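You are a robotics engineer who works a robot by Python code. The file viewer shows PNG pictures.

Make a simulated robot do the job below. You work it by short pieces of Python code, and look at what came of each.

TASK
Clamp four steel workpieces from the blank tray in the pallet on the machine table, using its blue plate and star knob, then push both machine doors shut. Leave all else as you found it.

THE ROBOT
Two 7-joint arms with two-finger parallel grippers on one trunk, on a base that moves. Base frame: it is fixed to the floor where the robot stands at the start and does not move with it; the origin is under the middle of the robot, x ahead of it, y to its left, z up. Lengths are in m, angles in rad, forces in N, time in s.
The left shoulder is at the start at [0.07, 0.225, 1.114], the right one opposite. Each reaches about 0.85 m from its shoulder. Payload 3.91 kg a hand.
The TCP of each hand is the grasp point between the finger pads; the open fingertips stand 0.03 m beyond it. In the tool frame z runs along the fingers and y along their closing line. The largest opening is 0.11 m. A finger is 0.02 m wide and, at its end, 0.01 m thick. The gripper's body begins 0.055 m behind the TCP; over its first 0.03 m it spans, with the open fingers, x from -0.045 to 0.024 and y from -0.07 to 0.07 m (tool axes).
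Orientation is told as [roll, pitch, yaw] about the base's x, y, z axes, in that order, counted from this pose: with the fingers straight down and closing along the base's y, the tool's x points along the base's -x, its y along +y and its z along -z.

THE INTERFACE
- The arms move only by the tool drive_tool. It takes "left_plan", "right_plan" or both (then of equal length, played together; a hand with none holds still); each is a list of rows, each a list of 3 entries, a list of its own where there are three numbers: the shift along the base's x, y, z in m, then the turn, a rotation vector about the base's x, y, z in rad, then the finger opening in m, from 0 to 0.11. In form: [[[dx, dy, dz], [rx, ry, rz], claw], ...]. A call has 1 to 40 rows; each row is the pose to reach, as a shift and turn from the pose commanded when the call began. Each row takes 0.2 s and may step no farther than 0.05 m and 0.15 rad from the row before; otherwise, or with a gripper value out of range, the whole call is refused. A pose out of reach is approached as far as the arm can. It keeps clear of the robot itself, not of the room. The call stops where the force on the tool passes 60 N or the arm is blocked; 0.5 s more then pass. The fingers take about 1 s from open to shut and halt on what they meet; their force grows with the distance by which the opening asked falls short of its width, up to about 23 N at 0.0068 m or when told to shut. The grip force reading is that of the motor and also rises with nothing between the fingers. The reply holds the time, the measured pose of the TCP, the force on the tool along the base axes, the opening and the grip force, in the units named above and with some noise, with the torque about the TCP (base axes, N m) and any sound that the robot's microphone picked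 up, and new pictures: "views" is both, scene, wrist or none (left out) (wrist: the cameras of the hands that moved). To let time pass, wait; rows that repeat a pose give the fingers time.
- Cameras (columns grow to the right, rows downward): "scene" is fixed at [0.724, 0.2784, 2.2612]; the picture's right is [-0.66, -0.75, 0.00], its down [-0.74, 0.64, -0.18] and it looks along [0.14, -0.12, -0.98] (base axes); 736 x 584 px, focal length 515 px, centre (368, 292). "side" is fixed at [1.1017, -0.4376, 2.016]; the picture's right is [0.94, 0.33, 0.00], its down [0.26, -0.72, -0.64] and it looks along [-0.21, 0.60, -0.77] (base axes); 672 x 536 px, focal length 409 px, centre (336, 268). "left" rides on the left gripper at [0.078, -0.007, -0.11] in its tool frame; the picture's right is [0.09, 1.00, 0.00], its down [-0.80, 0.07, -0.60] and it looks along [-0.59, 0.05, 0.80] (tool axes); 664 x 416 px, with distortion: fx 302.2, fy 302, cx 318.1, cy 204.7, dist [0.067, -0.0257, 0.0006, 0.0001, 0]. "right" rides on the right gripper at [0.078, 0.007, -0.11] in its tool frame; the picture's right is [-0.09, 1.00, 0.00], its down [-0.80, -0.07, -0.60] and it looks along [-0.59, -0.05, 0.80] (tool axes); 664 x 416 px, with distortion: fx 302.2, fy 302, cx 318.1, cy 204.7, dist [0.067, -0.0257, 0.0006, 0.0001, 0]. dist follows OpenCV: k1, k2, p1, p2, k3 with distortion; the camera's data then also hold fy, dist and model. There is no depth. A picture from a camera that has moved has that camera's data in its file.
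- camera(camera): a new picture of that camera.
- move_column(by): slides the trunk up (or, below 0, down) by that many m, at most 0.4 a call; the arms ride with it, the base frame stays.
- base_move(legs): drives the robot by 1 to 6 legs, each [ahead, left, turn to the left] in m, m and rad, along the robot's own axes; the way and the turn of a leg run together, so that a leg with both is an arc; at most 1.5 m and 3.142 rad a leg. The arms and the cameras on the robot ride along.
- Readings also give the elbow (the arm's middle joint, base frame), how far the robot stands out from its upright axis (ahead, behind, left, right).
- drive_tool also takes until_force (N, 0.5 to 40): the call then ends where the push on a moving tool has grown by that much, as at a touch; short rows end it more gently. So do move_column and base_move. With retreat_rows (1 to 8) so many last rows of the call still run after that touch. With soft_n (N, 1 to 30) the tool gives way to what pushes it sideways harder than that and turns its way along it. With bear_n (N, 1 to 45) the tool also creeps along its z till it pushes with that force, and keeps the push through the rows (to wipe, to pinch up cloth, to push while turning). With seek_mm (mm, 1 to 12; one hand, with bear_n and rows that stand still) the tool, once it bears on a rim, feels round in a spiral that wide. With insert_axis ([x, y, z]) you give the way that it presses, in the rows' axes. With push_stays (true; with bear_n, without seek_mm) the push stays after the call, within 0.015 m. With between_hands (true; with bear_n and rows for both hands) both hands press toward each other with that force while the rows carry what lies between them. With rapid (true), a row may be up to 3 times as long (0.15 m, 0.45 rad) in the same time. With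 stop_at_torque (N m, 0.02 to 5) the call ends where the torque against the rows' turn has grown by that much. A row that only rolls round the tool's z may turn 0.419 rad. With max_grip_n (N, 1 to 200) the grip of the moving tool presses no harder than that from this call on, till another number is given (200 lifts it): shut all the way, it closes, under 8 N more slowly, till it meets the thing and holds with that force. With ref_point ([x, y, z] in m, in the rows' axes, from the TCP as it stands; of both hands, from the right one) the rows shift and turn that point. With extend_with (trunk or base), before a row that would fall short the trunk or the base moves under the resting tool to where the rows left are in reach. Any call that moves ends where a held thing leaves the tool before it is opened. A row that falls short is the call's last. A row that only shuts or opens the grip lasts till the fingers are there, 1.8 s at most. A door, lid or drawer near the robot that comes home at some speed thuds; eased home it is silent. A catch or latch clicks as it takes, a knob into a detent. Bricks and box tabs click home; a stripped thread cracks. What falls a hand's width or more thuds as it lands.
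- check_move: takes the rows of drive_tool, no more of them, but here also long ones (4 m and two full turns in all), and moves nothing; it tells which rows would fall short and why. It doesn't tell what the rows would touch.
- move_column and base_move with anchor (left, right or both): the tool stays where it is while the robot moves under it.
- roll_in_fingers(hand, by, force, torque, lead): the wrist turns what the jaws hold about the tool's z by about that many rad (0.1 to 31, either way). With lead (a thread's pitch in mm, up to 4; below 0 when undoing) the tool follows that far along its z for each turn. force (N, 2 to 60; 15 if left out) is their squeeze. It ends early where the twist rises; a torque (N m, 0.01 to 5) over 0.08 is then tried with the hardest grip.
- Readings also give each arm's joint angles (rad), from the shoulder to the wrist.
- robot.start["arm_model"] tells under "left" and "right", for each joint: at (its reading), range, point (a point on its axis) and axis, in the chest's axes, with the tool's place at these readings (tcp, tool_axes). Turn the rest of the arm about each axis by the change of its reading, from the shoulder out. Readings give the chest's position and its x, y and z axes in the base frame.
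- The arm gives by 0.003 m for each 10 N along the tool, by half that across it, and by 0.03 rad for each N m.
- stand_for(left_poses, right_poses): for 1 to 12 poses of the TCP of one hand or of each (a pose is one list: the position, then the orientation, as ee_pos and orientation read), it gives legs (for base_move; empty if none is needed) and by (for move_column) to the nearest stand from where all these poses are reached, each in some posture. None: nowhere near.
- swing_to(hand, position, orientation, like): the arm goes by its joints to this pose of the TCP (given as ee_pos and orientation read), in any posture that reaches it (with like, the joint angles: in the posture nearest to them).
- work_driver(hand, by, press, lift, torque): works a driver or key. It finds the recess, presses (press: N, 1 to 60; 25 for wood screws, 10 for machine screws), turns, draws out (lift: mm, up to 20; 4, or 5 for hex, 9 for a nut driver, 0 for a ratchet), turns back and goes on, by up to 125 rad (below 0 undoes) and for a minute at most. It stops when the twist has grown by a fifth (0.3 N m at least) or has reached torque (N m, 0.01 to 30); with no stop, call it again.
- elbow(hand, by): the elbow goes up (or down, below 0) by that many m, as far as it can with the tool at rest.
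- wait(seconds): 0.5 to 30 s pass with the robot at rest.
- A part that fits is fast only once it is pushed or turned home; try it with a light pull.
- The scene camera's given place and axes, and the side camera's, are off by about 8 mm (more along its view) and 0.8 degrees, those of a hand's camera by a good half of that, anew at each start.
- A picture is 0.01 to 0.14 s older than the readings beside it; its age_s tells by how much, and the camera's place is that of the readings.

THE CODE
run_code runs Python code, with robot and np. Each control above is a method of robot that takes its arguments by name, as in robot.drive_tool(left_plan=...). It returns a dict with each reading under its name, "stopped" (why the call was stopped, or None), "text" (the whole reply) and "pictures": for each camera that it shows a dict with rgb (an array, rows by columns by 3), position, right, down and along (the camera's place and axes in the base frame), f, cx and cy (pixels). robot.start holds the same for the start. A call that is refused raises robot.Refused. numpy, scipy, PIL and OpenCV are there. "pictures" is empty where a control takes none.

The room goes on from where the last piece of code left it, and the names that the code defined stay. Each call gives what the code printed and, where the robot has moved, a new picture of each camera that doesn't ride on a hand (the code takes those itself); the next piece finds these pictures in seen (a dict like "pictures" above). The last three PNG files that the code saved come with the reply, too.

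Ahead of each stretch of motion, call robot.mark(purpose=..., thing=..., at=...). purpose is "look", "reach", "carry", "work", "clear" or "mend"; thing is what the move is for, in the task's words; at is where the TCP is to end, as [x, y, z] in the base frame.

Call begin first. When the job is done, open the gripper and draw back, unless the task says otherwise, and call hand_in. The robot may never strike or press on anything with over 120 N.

Request:
begin()

```text
The code runs in /workdir/runs/start0.
time_s: 0.0
left_ee_pos: [0.4943, 0.3638, 0.9992]
left_orientation: [-0.002, 0.002, 0.001]
left_force: [0.6, -0.8, 0.1]
left_moment: [-0.01, 0.01, -0.03]
left_width: 0.11
left_grasp_force: 0.1
left_joint angles: [-0.524, 2.409, 0.464, 1.639, -1.265, 0.679, 2.164]
left_elbow: [0.2018, 0.4188, 1.3039]
right_ee_pos: [0.3049, -0.0358, 1.3304]
right_orientation: [-0.001, 0.002, 0.001]
right_force: [0.1, -0.2, -0.3]
right_moment: [-0.02, -0.01, 0.04]
right_width: 0.1098
right_grasp_force: 0.0
right_joint angles: [2.95, 0.319, -2.178, 1.442, 0.906, 2.009, -1.326]
right_elbow: [0.138, -0.3054, 1.3968]
trunk travel left (down, up): [-0.609, 0.331]
robot x, y, heading: [-0.0007, -0.0026, -0.001]
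stands out: [0.546, 0.265, 0.5, 0.381]
chest position: [0.0038, 0.0022, 1.1128]
chest axes: [[1.0, 0.0, -0.0033], [0.0, 1.0, -0.0012], [0.0033, 0.0012, 1.0]]
at 0 s; pictures: scene, side
```

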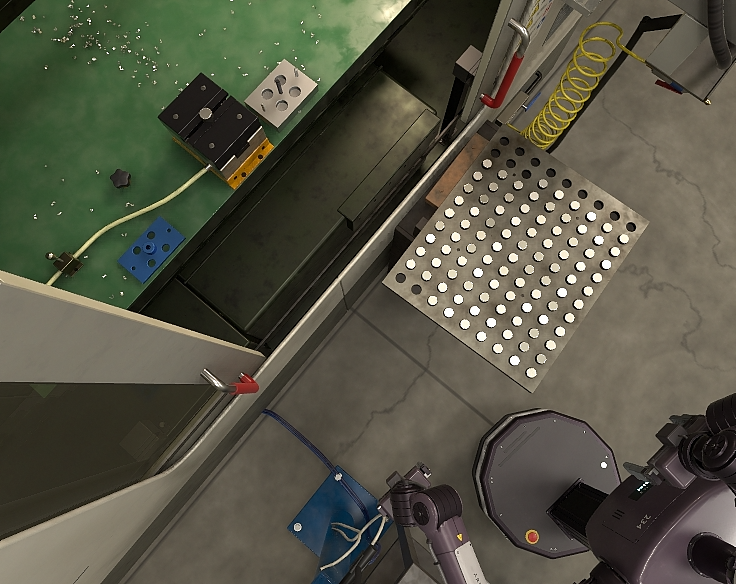

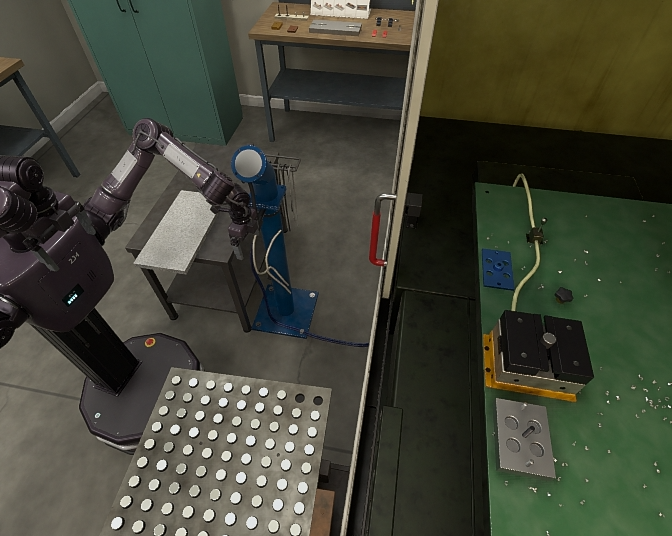

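```python
import numpy as np, cv2
from PIL import Image
print(robot.start.keys())
for k,v in robot.start.items():
    if k not in('pictures','text'): print(k,v)
P=robot.start['pictures']
for k,v in P.items():
    print(k,{a:b for a,b in v.items() if a!='rgb'})
def crop(pic,x0,y0,x1,y1,s,name):
    im=Image.fromarray(np.asarray(pic['rgb']).astype(np.uint8)).crop((x0,y0,x1,y1)).resize(((x1-x0)*s,(y1-y0)*s),Image.LANCZOS)
    im.save(name)
crop(P['scene'],90,40,340,300,4,'a.png')
crop(P['side'],460,220,620,500,4,'b.png')
crop(P['scene'],360,100,680,410,3,'c.png')
```

```text
dict_keys(['stopped', 'text', 'time_s', 'left_ee_pos', 'left_orientation', 'left_force', 'left_moment', 'left_width', 'left_grasp_force', 'left_joint angles', 'left_elbow', 'right_ee_pos', 'right_orientation', 'right_force', 'right_moment', 'right_width', 'right_grasp_force', 'right_joint angles', 'right_elbow', 'trunk travel left (down, up)', 'robot x, y, heading', 'stands out', 'chest position', 'chest axes', 'pictures', 'arm_model'])
stopped None
time_s 0.0
left_ee_pos [0.4943, 0.3638, 0.9992]
left_orientation [-0.002, 0.002, 0.001]
left_force [0.6, -0.8, 0.1]
left_moment [-0.01, 0.01, -0.03]
left_width 0.11
left_grasp_force 0.1
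left_joint angles [-0.524, 2.409, 0.464, 1.639, -1.265, 0.679, 2.164]
left_elbow [0.2018, 0.4188, 1.3039]
right_ee_pos [0.3049, -0.0358, 1.3304]
right_orientation [-0.001, 0.002, 0.001]
right_force [0.1, -0.2, -0.3]
right_moment [-0.02, -0.01, 0.04]
right_width 0.1098
right_grasp_force 0.0
right_joint angles [2.95, 0.319, -2.178, 1.442, 0.906, 2.009, -1.326]
right_elbow [0.138, -0.3054, 1.3968]
trunk travel left (down, up) [-0.609, 0.331]
robot x, y, heading [-0.0007, -0.0026, -0.001]
stands out [0.546, 0.265, 0.5, 0.381]
chest position [0.0038, 0.0022, 1.1128]
chest axes [[1.0, 0.0, -0.0033], [0.0, 1.0, -0.0012], [0.0033, 0.0012, 1.0]]
arm_model {'left': {'at': [-0.5236, 2.40855, 0.46373, 1.63921, -1.26624, 0.67911, 2.16456], 'range': [[-1.15192, 2.96706], [-0.40143, 2.56563], [-2.56563, 2.56563], [0.03491, 2.51327], [-1.46608, 1.46608], [-2.00713, 2.00713], [-3.00197, 3.00197]], 'point': [[0.0664, 0.1537, 0.0006], [0.0664, 0.2237, 0.0007], [0.0996, 0.2839, 0.0588], [0.1957, 0.4176, 0.1906], [0.4601, 0.323, 0.138], [0.4868, 0.3621, 0.0798], [0.4871, 0.3622, 0.0248]], 'axis': [[0.0, -1.0, -0.0012], [0.8676, 0.0006, -0.4972], [-0.3695, -0.6684, -0.6455], [0.0906, 0.6655, -0.7409], [-0.4318, -0.6442, -0.6314], [-0.8289, 0.5593, -0.0038], [-0.0055, -0.0013, 1.0]], 'slides': [False, False, False, False, False, False, False], 'tcp': [0.4878, 0.3624, -0.1102], 'tool_axes': [[-1.0, -0.0002, -0.0055], [-0.0002, 1.0, 0.0013], [0.0055, 0.0013, -1.0]]}, 'right': {'at': [2.94978, 0.31957, -2.17765, 1.44147, 0.90583, 2.0094, -1.32575], 'range': [[-1.15192, 2.96706], [-0.40143, 2.56563], [-2.56563, 2.56563], [0.03491, 2.51327], [-1.46608, 1.46608], [-2.00713, 2.00713], [-3.00197, 3.00197]], 'point': [[0.0664, -0.1563, 0.0002], [0.0664, -0.2263, 0.0001], [0.0824, -0.2547, 0.084], [0.1319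, -0.3053, 0.2828], [0.3124, -0.1048, 0.3768], [0.2958, -0.0389, 0.4087], [0.2961, -0.0389, 0.3537]], 'axis': [[0.0, -1.0, -0.0012], [0.9823, 0.0002, -0.1874], [0.1779, -0.3152, 0.9322], [-0.7733, 0.5411, 0.3306], [0.0979, -0.4132, 0.9054], [-0.9701, -0.2426, -0.0058], [0.0056, 0.0014, -1.0]], 'slides': [False, False, False, False, False, False, False], 'tcp': [0.2968, -0.0387, 0.2187], 'tool_axes': [[-1.0, 0.0, -0.0056], [0.0, 1.0, 0.0014], [0.0056, 0.0014, -1.0]]}}
scene {'position': array([0.724 , 0.2784, 2.2612]), 'right': array([-0.6558, -0.7549,  0.    ]), 'down': array([-0.7421,  0.6447, -0.1832]), 'along': array([ 0.1383, -0.1202, -0.9831]), 'f': 515.0, 'cx': 368.0, 'cy': 292.0, 'age_s': 0.024}
right {'position': array([ 0.2272, -0.0292,  1.4402]), 'right': array([ 8.670e-02,  9.962e-01, -5.000e-04]), 'down': array([ 0.8024, -0.0695,  0.5927]), 'along': array([ 0.5904, -0.0518, -0.8054]), 'f': 302.2, 'cx': 318.1, 'cy': 204.7, 'fy': 302.0, 'dist': array([ 0.067 , -0.0257,  0.0006,  0.0001,  0.    ]), 'model': 'radial', 'age_s': 0.037}
left {'position': array([0.4174, 0.3588, 1.1088]), 'right': array([-8.730e-02,  9.962e-01, -7.000e-04]), 'down': array([0.8017, 0.0707, 0.5936]), 'along': array([ 0.5913,  0.0513, -0.8048]), 'f': 302.2, 'cx': 318.1, 'cy': 204.7, 'fy': 302.0, 'dist': array([ 0.067 , -0.0257,  0.0006,  0.0001,  0.    ]), 'model': 'radial', 'age_s': 0.027}
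side {'position': array([ 1.1017, -0.4376,  2.016 ]), 'right': array([0.9428, 0.3334, 0.    ]), 'down': array([ 0.2563, -0.7247, -0.6396]), 'along': array([-0.2133,  0.603 , -0.7687]), 'f': 409.2, 'cx': 336.0, 'cy': 268.0, 'age_s': 0.042}
at 0 s; pictures: a.png, b.png, c.png
```

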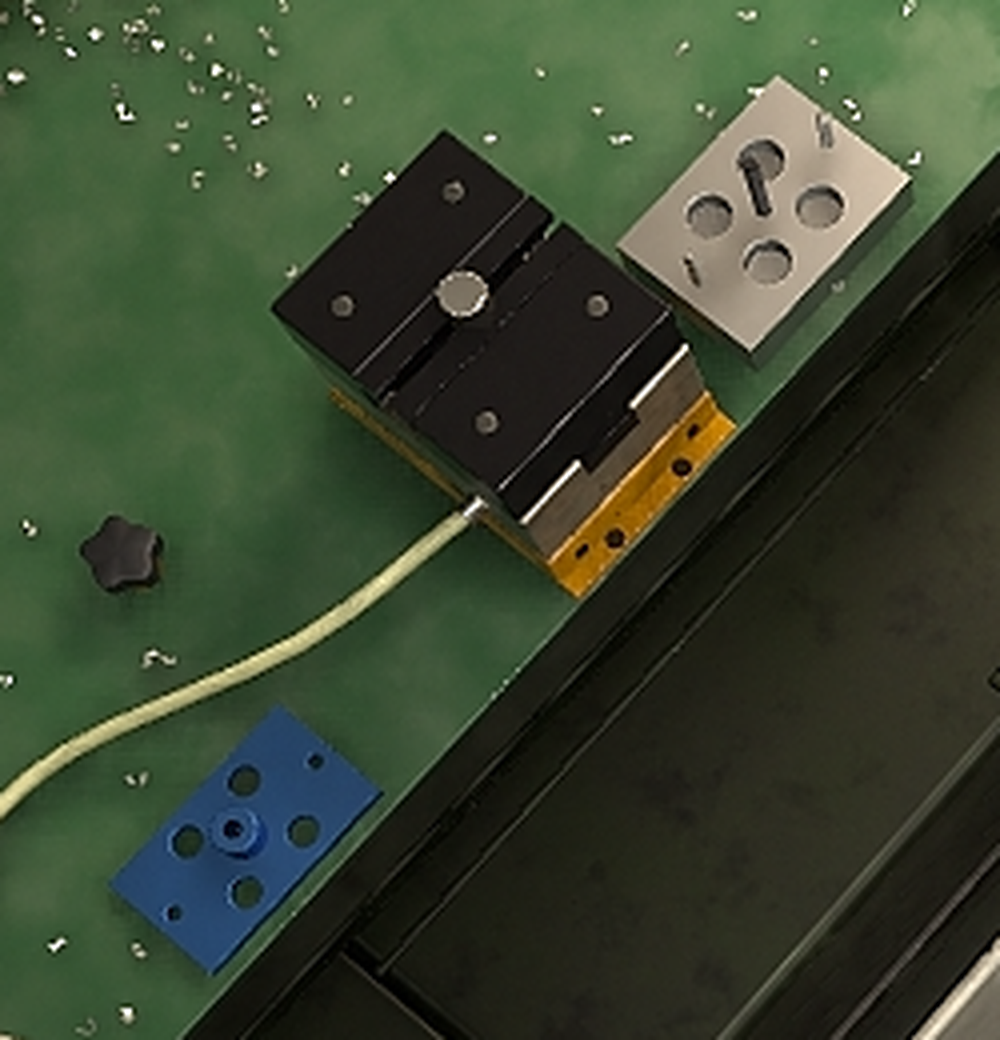

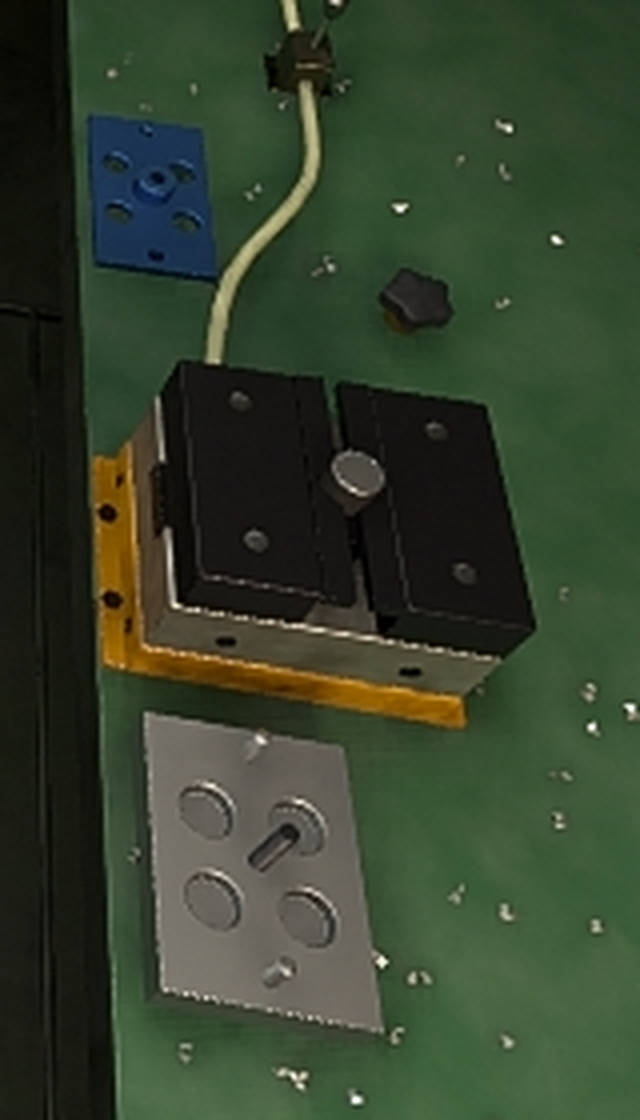

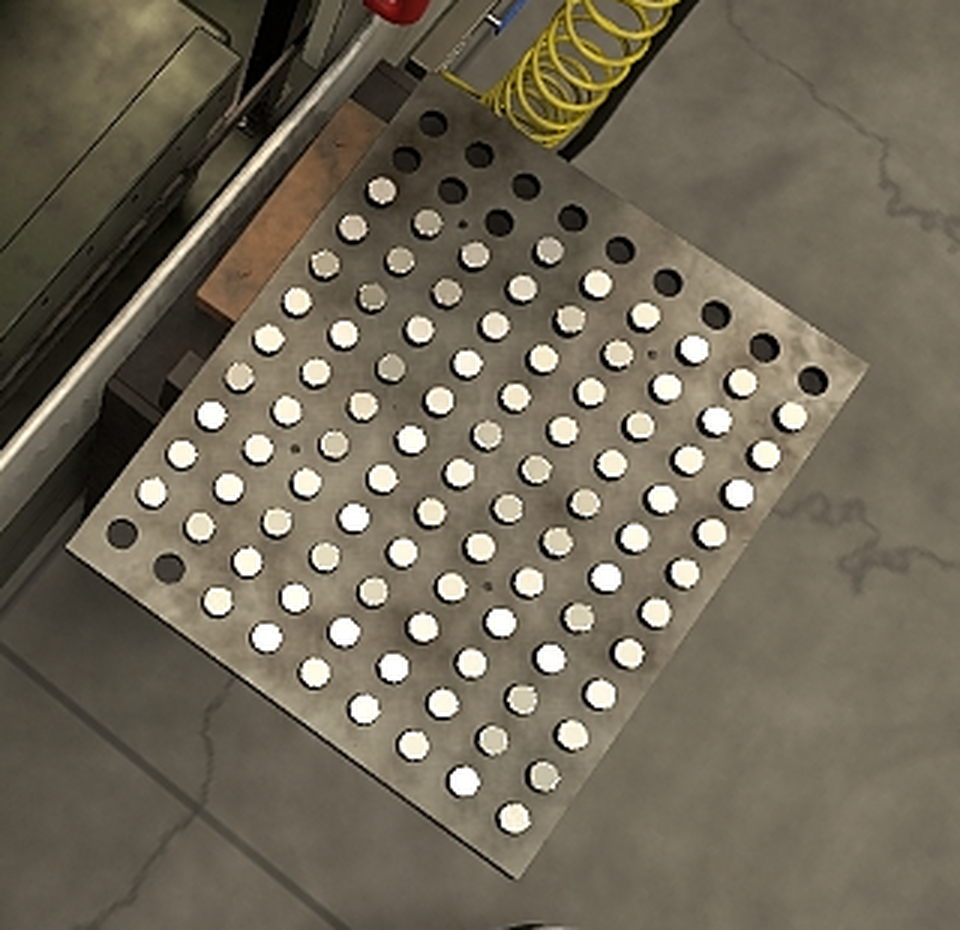

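```python
def ray(pic,u,v):
    if 'dist' in pic:
        K=np.array([[pic['f'],0,pic['cx']],[0,pic['fy'],pic['cy']],[0,0,1]])
        xy=cv2.undistortPoints(np.array([[[u,v]]],float),K,np.array(pic['dist']))[0,0]
    else:
        xy=((u-pic['cx'])/pic['f'],(v-pic['cy'])/pic['f'])
    d=np.array(pic['right'])*xy[0]+np.array(pic['down'])*xy[1]+np.array(pic['along'])
    return np.array(pic['position']),d/np.linalg.norm(d)
def tri(*obs):
    A=np.zeros((3,3));b=np.zeros(3);R=[]
    for pic,u,v in obs:
        o,d=ray(pic,u,v);M=np.eye(3)-np.outer(d,d);A+=M;b+=M@o;R.append((o,M))
    p=np.linalg.solve(A,b)
    return p,[float(np.linalg.norm(M@(p-o))) for o,M in R]
def onz(pic,u,v,z):
    o,d=ray(pic,u,v);return o+d*(z-o[2])/d[2]
def proj(pic,p):
    p=np.atleast_2d(p)-np.array(pic['position'])
    c=np.stack([p@np.array(pic['right']),p@np.array(pic['down']),p@np.array(pic['along'])],1)
    K=np.array([[pic['f'],0,pic['cx']],[0,pic.get('fy',pic['f']),pic['cy']],[0,0,1]])
    return cv2.projectPoints(c,np.zeros(3),np.zeros(3),K,np.array(pic.get('dist',np.zeros(5)),float))[0][:,0]
np.set_printoptions(precision=4,suppress=True)
S,D=P['scene'],P['side']
a=lambda x,y:(S,90+x/4-.5,40+y/4-.5)
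b=lambda x,y:(D,460+x/4-.5,220+y/4-.5)
c=lambda x,y:(S,360+x/3-.5,100+y/3-.5)
pts={'pal_c1':(a(750,351),b(143,712)),'pal_c2':(a(617,245),b(343,745)),'pal_c3':(a(778,76),b(384,1030)),'pal_c4':(a(912,180),b(161,990)),
'stud top':(a(748,162),b(290,832)),'stud base':(a(765,212),b(257,863)),
'pinL top':(a(689,260),b(262,738)),'pinR top':(a(822,120),b(286,966)),
'h1':(a(768,262),b(207,809)),'h2':(a(709,215),b(297,826)),'h3':(a(760,160),b(307,917)),'h4':(a(820,206),b(213,899)),
'knob':(a(120,551),b(417,295)),'boss':(a(233,829),b(158,179)),
'bp1':(a(212,973),b(89,115)),'bp2':(a(110,884),b(202,127)),'bp3':(a(279,705),b(217,276)),'bp4':(a(381,792),b(96,263)),
'vise_wp':(a(462,293),b(358,472)),'vise1':(a(444,130),b(536,626)),'vise2':(a(272,310),b(486,404)),'vise3':(a(671,308),b(198,575)),
'tray1':(c(67,546),(D,331,389)),'tray2':(c(516,877),(D,171,367)),'tray hole':(c(121,533),(D,317.5,400.5)),'blank':(c(152,492),(D,315.5,414.5)),'blank2':(c(514,817),(D,176,380)),
'handleL':((S,207,374),(D,393,197))}
for k,v in pts.items(): print(k,*tri(*v))
Image.fromarray(P['left']['rgb']).save('a.png');Image.fromarray(P['right']['rgb']).save('b.png')
crop(S,0,0,736,584,2,'c.png')
```

```text
pal_c1 [1.3279 0.0361 1.1102] [0.0076378542972543335, 0.007637854297254564]
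pal_c2 [1.4356 0.0537 1.1103] [0.007069903738895135, 0.00706990373889569]
pal_c3 [ 1.4598 -0.0932  1.1095] [0.007654187971449716, 0.007654187971449449]
pal_c4 [ 1.3516 -0.1112  1.1086] [0.007706969138959847, 0.007706969138960215]
stud top [ 1.3949 -0.0287  1.1588] [0.00859969046964302, 0.00859969046964308]
stud base [ 1.3942 -0.029   1.1089] [0.00733571204692061, 0.007335712046920546]
pinL top [1.3858 0.0313 1.1321] [0.007424326223541324, 0.00742432622354075]
pinR top [ 1.4039 -0.0872  1.1332] [0.007968843557164746, 0.007968843557164944]
h1 [ 1.3661 -0.0089  1.1107] [0.007378481421766339, 0.007378481421766317]
h2 [ 1.4138 -0.0016  1.1101] [0.007807478806935235, 0.007807478806935335]
h3 [ 1.4216 -0.0488  1.1097] [0.00849640416496607, 0.008496404164966087]
h4 [ 1.3733 -0.0566  1.111 ] [0.008090712118891164, 0.008090712118891117]
knob [1.4738 0.3991 1.1117] [0.005775413513964086, 0.00577541351396443]
boss [1.2967 0.451  1.1067] [0.00475690375598083, 0.0047569037559803615]
bp1 [1.2436 0.5141 1.0912] [0.004205959413819405, 0.004205959413819347]
bp2 [1.325  0.5273 1.0934] [0.003458312799258956, 0.003458312799258809]
bp3 [1.3477 0.3873 1.0915] [0.00481172801594864, 0.004811728015948832]
bp4 [1.2668 0.3742 1.0875] [0.005227537332204645, 0.005227537332205288]
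vise_wp [1.3986 0.1576 1.2228] [0.006736256819133147, 0.006736256819133501]
vise1 [1.4948 0.1025 1.2074] [0.0065914426981029655, 0.006591442698103021]
vise2 [1.4729 0.2421 1.2055] [0.00507800599693398, 0.005078005996933842]
vise3 [1.3247 0.0735 1.2079] [0.007537468223319188, 0.0075374682233194535]
tray1 [0.9196 0.0485 0.8127] [0.005894357941365183, 0.005894357941365045]
tray2 [ 0.4181 -0.0563  0.821 ] [0.004286675619896646, 0.004286675619896738]
tray hole [0.8945 0.0008 0.8139] [0.00664416112537768, 0.006644161125377488]
blank [ 0.9049 -0.0452  0.8257] [0.005151463064252503, 0.0051514630642523745]
blank2 [ 0.4602 -0.0907  0.8273] [0.0032955281987893546, 0.003295528198789411]
handleL [0.9519 0.5012 1.2216] [0.0035331300680809135, 0.0035331300680813164]
at 0 s; pictures: a.png, b.png, c.png
```

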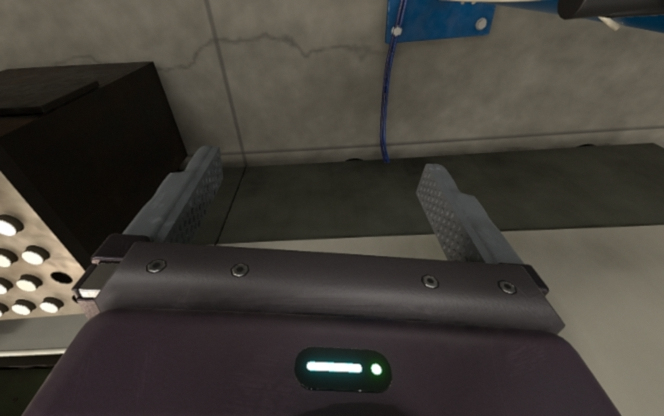

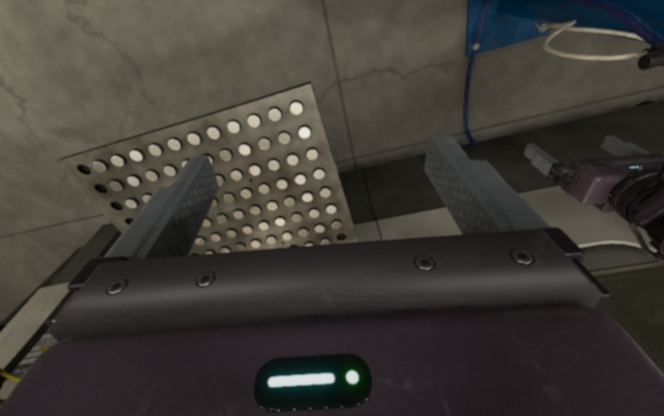

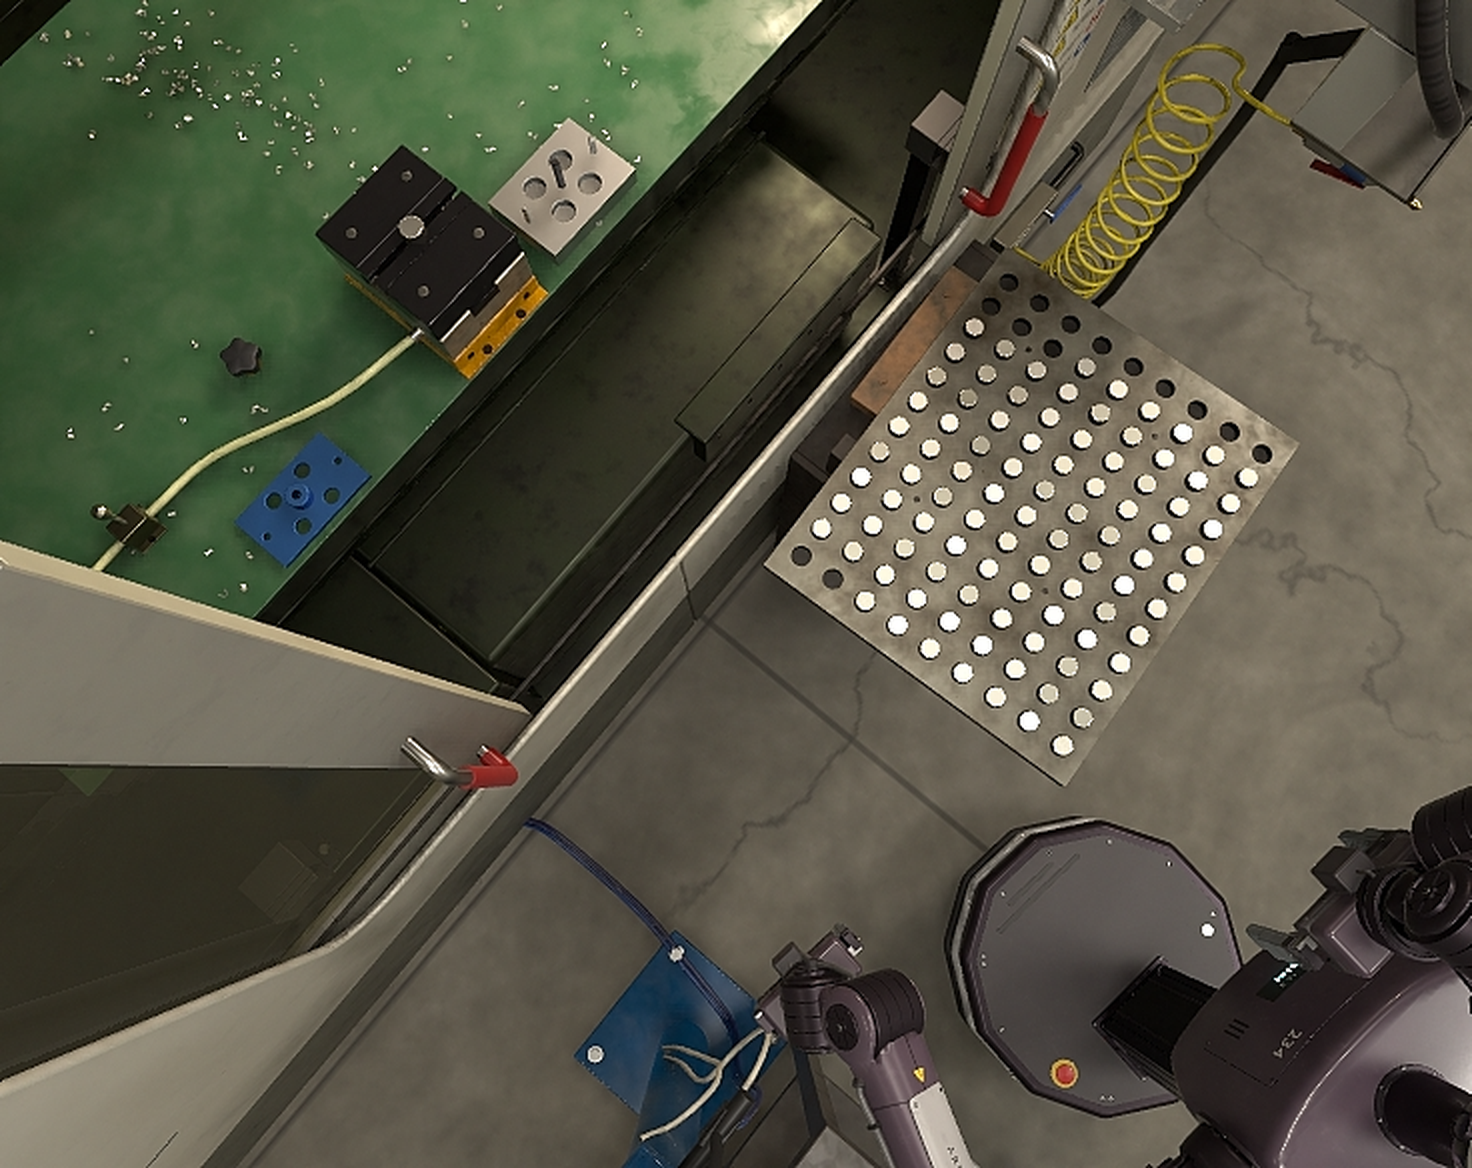

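```python
crop(D,0,0,672,536,2,'a.png')
crop(S,250,400,480,584,5,'b.png')
crop(D,120,120,420,400,4,'c.png')
```

```text
at 0 s; pictures: a.png, b.png, c.png
```

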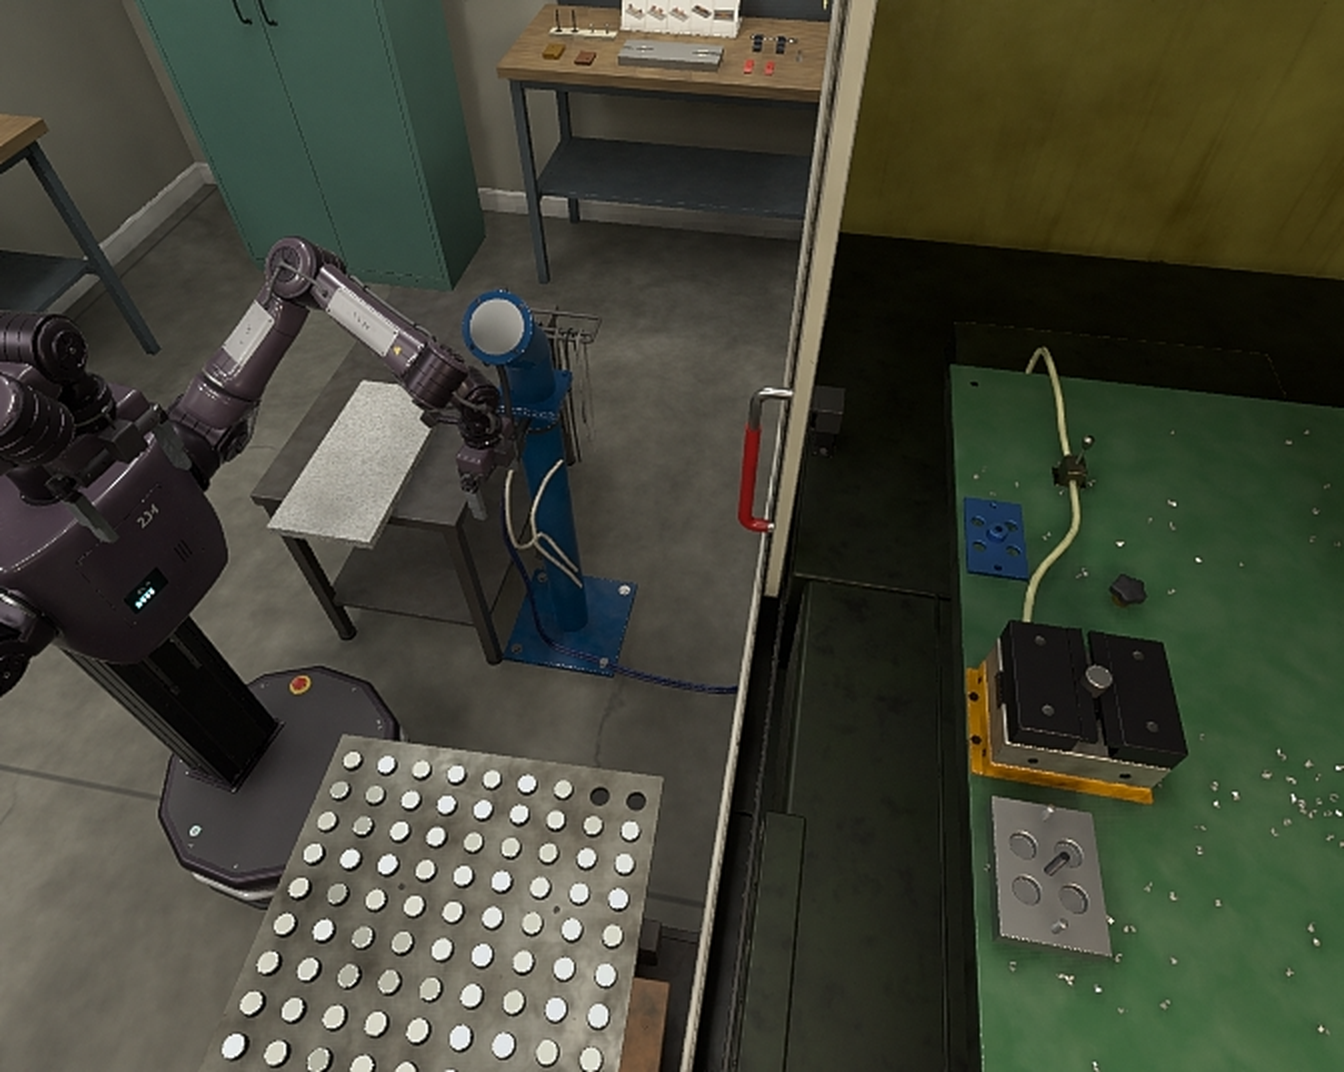

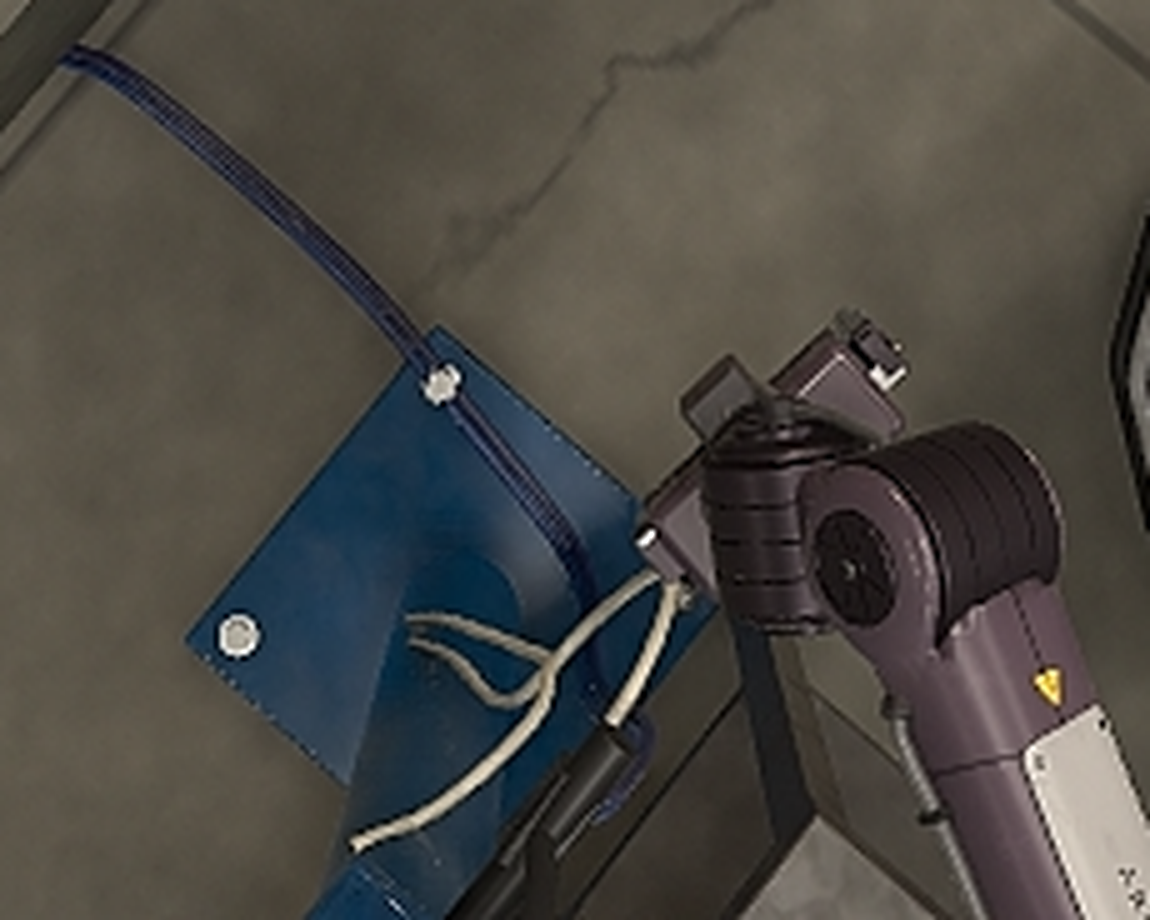

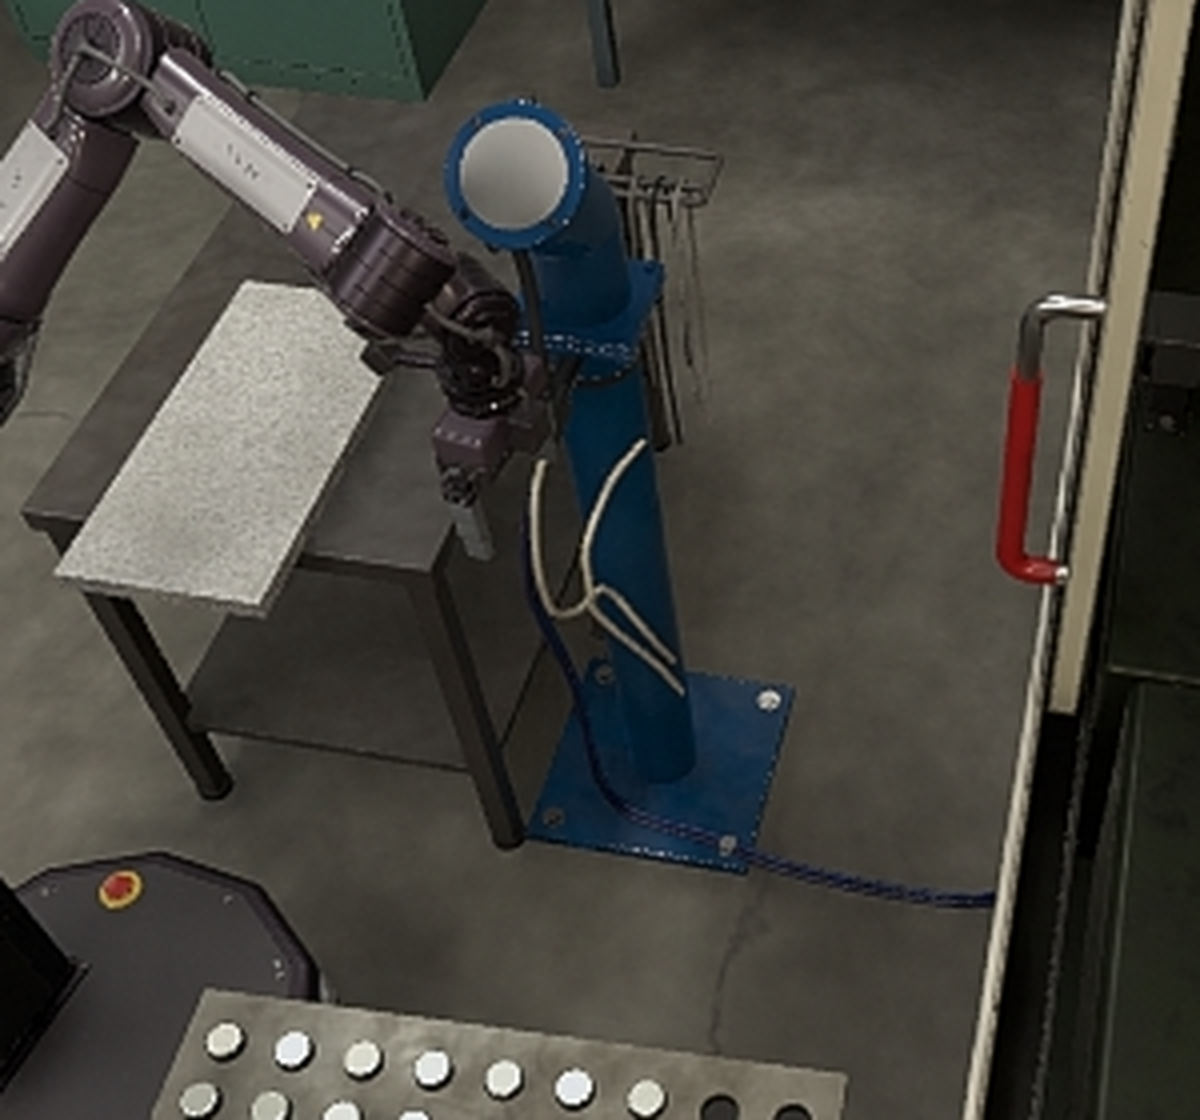

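```python
s2=lambda x,y:(S,x/2-.5,y/2-.5)
d2=lambda x,y:(D,x/2-.5,y/2-.5)
sb=lambda x,y:(S,250+x/5-.5,400+y/5-.5)
dc=lambda x,y:(D,120+x/4-.5,120+y/4-.5)
th=np.radians(9.2)
U=np.array([np.cos(th),np.sin(th),0]);V=np.array([-np.sin(th),np.cos(th),0]);Z=np.array([0,0,1.])
m=lambda p:np.array([p@U,p@V,p[2]])
L0,R0=P['left'],P['right']
for k,v in {'postplate1':(sb(437,325),dc(745,872)),'postplate2':(sb(185,640),dc(795,688)),'bolt1':(sb(441,384),dc(728,845)),'bolt1L':(sb(441,384),(L0,396,31)),'bolt2':(sb(238,635),dc(769,700)),
 'tablecorner':(sb(818,817),dc(433,570)),'doorLbottom':(s2(530,712),dc(1062,712)),'handleL top':(s2(408,745),dc(1103,305)),'handleL bot':(s2(485,750),dc(1064,573)),
 'handleL redtop':(s2(470,777),dc(1026,372)),'estop':(s2(1064,1074),dc(120,888)),
 'tray1':(c(67,546),(D,331,389)),'tray2':(c(516,877),(D,171,367)),'tray2R':(c(516,877),(R0,311,82)),'tray3R':(c(868,367),(R0,58,160)),'pal':pts['stud base'],'boss':pts['boss'],'knob':pts['knob'],'vise1':pts['vise1'],'vise2':pts['vise2'],'vise3':pts['vise3']}.items():
    p,e=tri(*v);print(k,p,m(p),np.round(e,3))
for k,v,z in [('postplate3',dc(525,835),0),('tableleg',dc(510,845),0),('tableleg2',dc(215,795),0),('cable at machine',sb(65,58),0),('cable mid',sb(290,220),0),('post foot',dc(665,760),0),('slab1',dc(262,608),.63),('slab2',dc(57,574),.63),
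 ('mach floor',s2(700,615),0),('sill',s2(680,555),.85),('sill',s2(930,265),.85),('sillD',d2(690,1060),.85),('sillD',d2(735,720),.85),
 ('trayc3',c(868,367),.815),('trayc4',c(430,70),.815),('stand',(L0,153,62),0),('stand',(L0,186,160),0),('machfloorL',(L0,245,165),0),('machfloorL',(L0,640,143),0),('hR top',s2(1023,43),1.22),('hR bot',s2(965,193),.98),('doorR bot',s2(925,240),.83)]:
    p=onz(*v,z);print(k,p,m(p))
print(ray(*dc(515,175)))
```

```text
postplate1 [0.5732 0.5735 0.0702] [0.6575 0.4745 0.0702] [0.003 0.003]
postplate2 [0.5244 0.8812 0.074 ] [0.6586 0.786  0.074 ] [0. 0.]
bolt1 [0.5374 0.5996 0.0794] [0.6264 0.506  0.0794] [0.002 0.002]
bolt1L [ 0.5323  0.6136 -0.0003] [ 0.6235  0.5206 -0.0003] [0.001 0.001]
bolt2 [0.4992 0.845  0.0796] [0.6279 0.7543 0.0796] [0.001 0.001]
tablecorner [0.2629 0.5065 0.6513] [0.3405 0.458  0.6513] [0. 0.]
doorLbottom [0.9811 0.4383 0.8084] [1.0386 0.2758 0.8084] [0.001 0.001]
handleL top [0.9581 0.5027 1.227 ] [1.0261 0.3431 1.227 ] [0.004 0.004]
handleL bot [0.9578 0.4979 0.9282] [1.0251 0.3383 0.9282] [0.003 0.003]
handleL redtop [0.9068 0.4902 1.1552] [0.9735 0.3389 1.1552] [0.002 0.002]
estop [-0.0443  0.1799  0.3174] [-0.015   0.1846  0.3174] [0.002 0.002]
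tray1 [0.9196 0.0485 0.8127] [ 0.9156 -0.0992  0.8127] [0.006 0.006]
tray2 [ 0.4181 -0.0563  0.821 ] [ 0.4037 -0.1224  0.821 ] [0.004 0.004]
tray2R [ 0.405  -0.0652  0.7494] [ 0.3893 -0.1291  0.7494] [0.005 0.005]
tray3R [ 0.5375 -0.697   0.7557] [ 0.4192 -0.774   0.7557] [0.002 0.002]
pal [ 1.3942 -0.029   1.1089] [ 1.3717 -0.2515  1.1089] [0.007 0.007]
boss [1.2967 0.451  1.1067] [1.3522 0.2379 1.1067] [0.005 0.005]
knob [1.4738 0.3991 1.1117] [1.5186 0.1584 1.1117] [0.006 0.006]
vise1 [1.4948 0.1025 1.2074] [ 1.4919 -0.1378  1.2074] [0.007 0.007]
vise2 [1.4729 0.2421 1.2055] [1.4927 0.0035 1.2055] [0.005 0.005]
vise3 [1.3247 0.0735 1.2079] [ 1.3194 -0.1393  1.2079] [0.008 0.008]
postplate3 [0.2326 0.5597 0.    ] [0.3191 0.5153 0.    ]
tableleg [0.2201 0.5378 0.    ] [0.3032 0.4957 0.    ]
tableleg2 [-0.2232  0.4699  0.    ] [-0.1452  0.4996  0.    ]
cable at machine [0.9468 0.6831 0.    ] [1.0438 0.523  0.    ]
cable mid [0.7175 0.6232 0.    ] [0.8079 0.5005 0.    ]
post foot [0.3687 0.744  0.    ] [0.4829 0.6755 0.    ]
slab1 [0.1009 0.4106 0.63  ] [0.1652 0.3892 0.63  ]
slab2 [-0.1414  0.3768  0.63  ] [-0.0793  0.3945  0.63  ]
mach floor [1.0448 0.1084 0.    ] [ 1.0487 -0.06    0.    ]
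sill [1.0072 0.1381 0.85  ] [ 1.0163 -0.0247  0.85  ]
sill [ 1.0988 -0.4255  0.85  ] [ 1.0166 -0.5957  0.85  ]
sillD [ 1.0721 -0.2922  0.85  ] [ 1.0116 -0.4599  0.85  ]
sillD [0.9935 0.1586 0.85  ] [ 1.0061 -0.0023  0.85  ]
trayc3 [ 0.5456 -0.657   0.815 ] [ 0.4335 -0.7357  0.815 ]
trayc4 [ 1.0536 -0.5515  0.815 ] [ 0.9519 -0.7129  0.815 ]
stand [ 0.6935 -0.1675  0.    ] [ 0.6578 -0.2762  0.    ]
stand [ 1.0539 -0.1253  0.    ] [ 1.0204 -0.2922  0.    ]
machfloorL [1.055  0.1102 0.    ] [ 1.0591 -0.0599  0.    ]
machfloorL [0.8316 1.6276 0.    ] [1.0811 1.4737 0.    ]
hR top [ 1.1311 -0.5072  1.22  ] [ 1.0355 -0.6816  1.22  ]
hR bot [ 1.1105 -0.4688  0.98  ] [ 1.0213 -0.6403  0.98  ]
doorR bot [ 1.1388 -0.4575  0.83  ] [ 1.051  -0.6337  0.83  ]
(array([ 1.1017, -0.4376,  2.016 ]), array([-0.4563,  0.6801, -0.5738]))
at 0 s; pictures: none, as the robot has not moved
```

```python
crop(R0,40,60,400,280,4,'a.png')
crop(D,0,150,280,290,5,'b.png')
crop(S,600,380,736,500,8,'c.png')
```

```text
at 0 s; pictures: a.png, b.png, c.png
```

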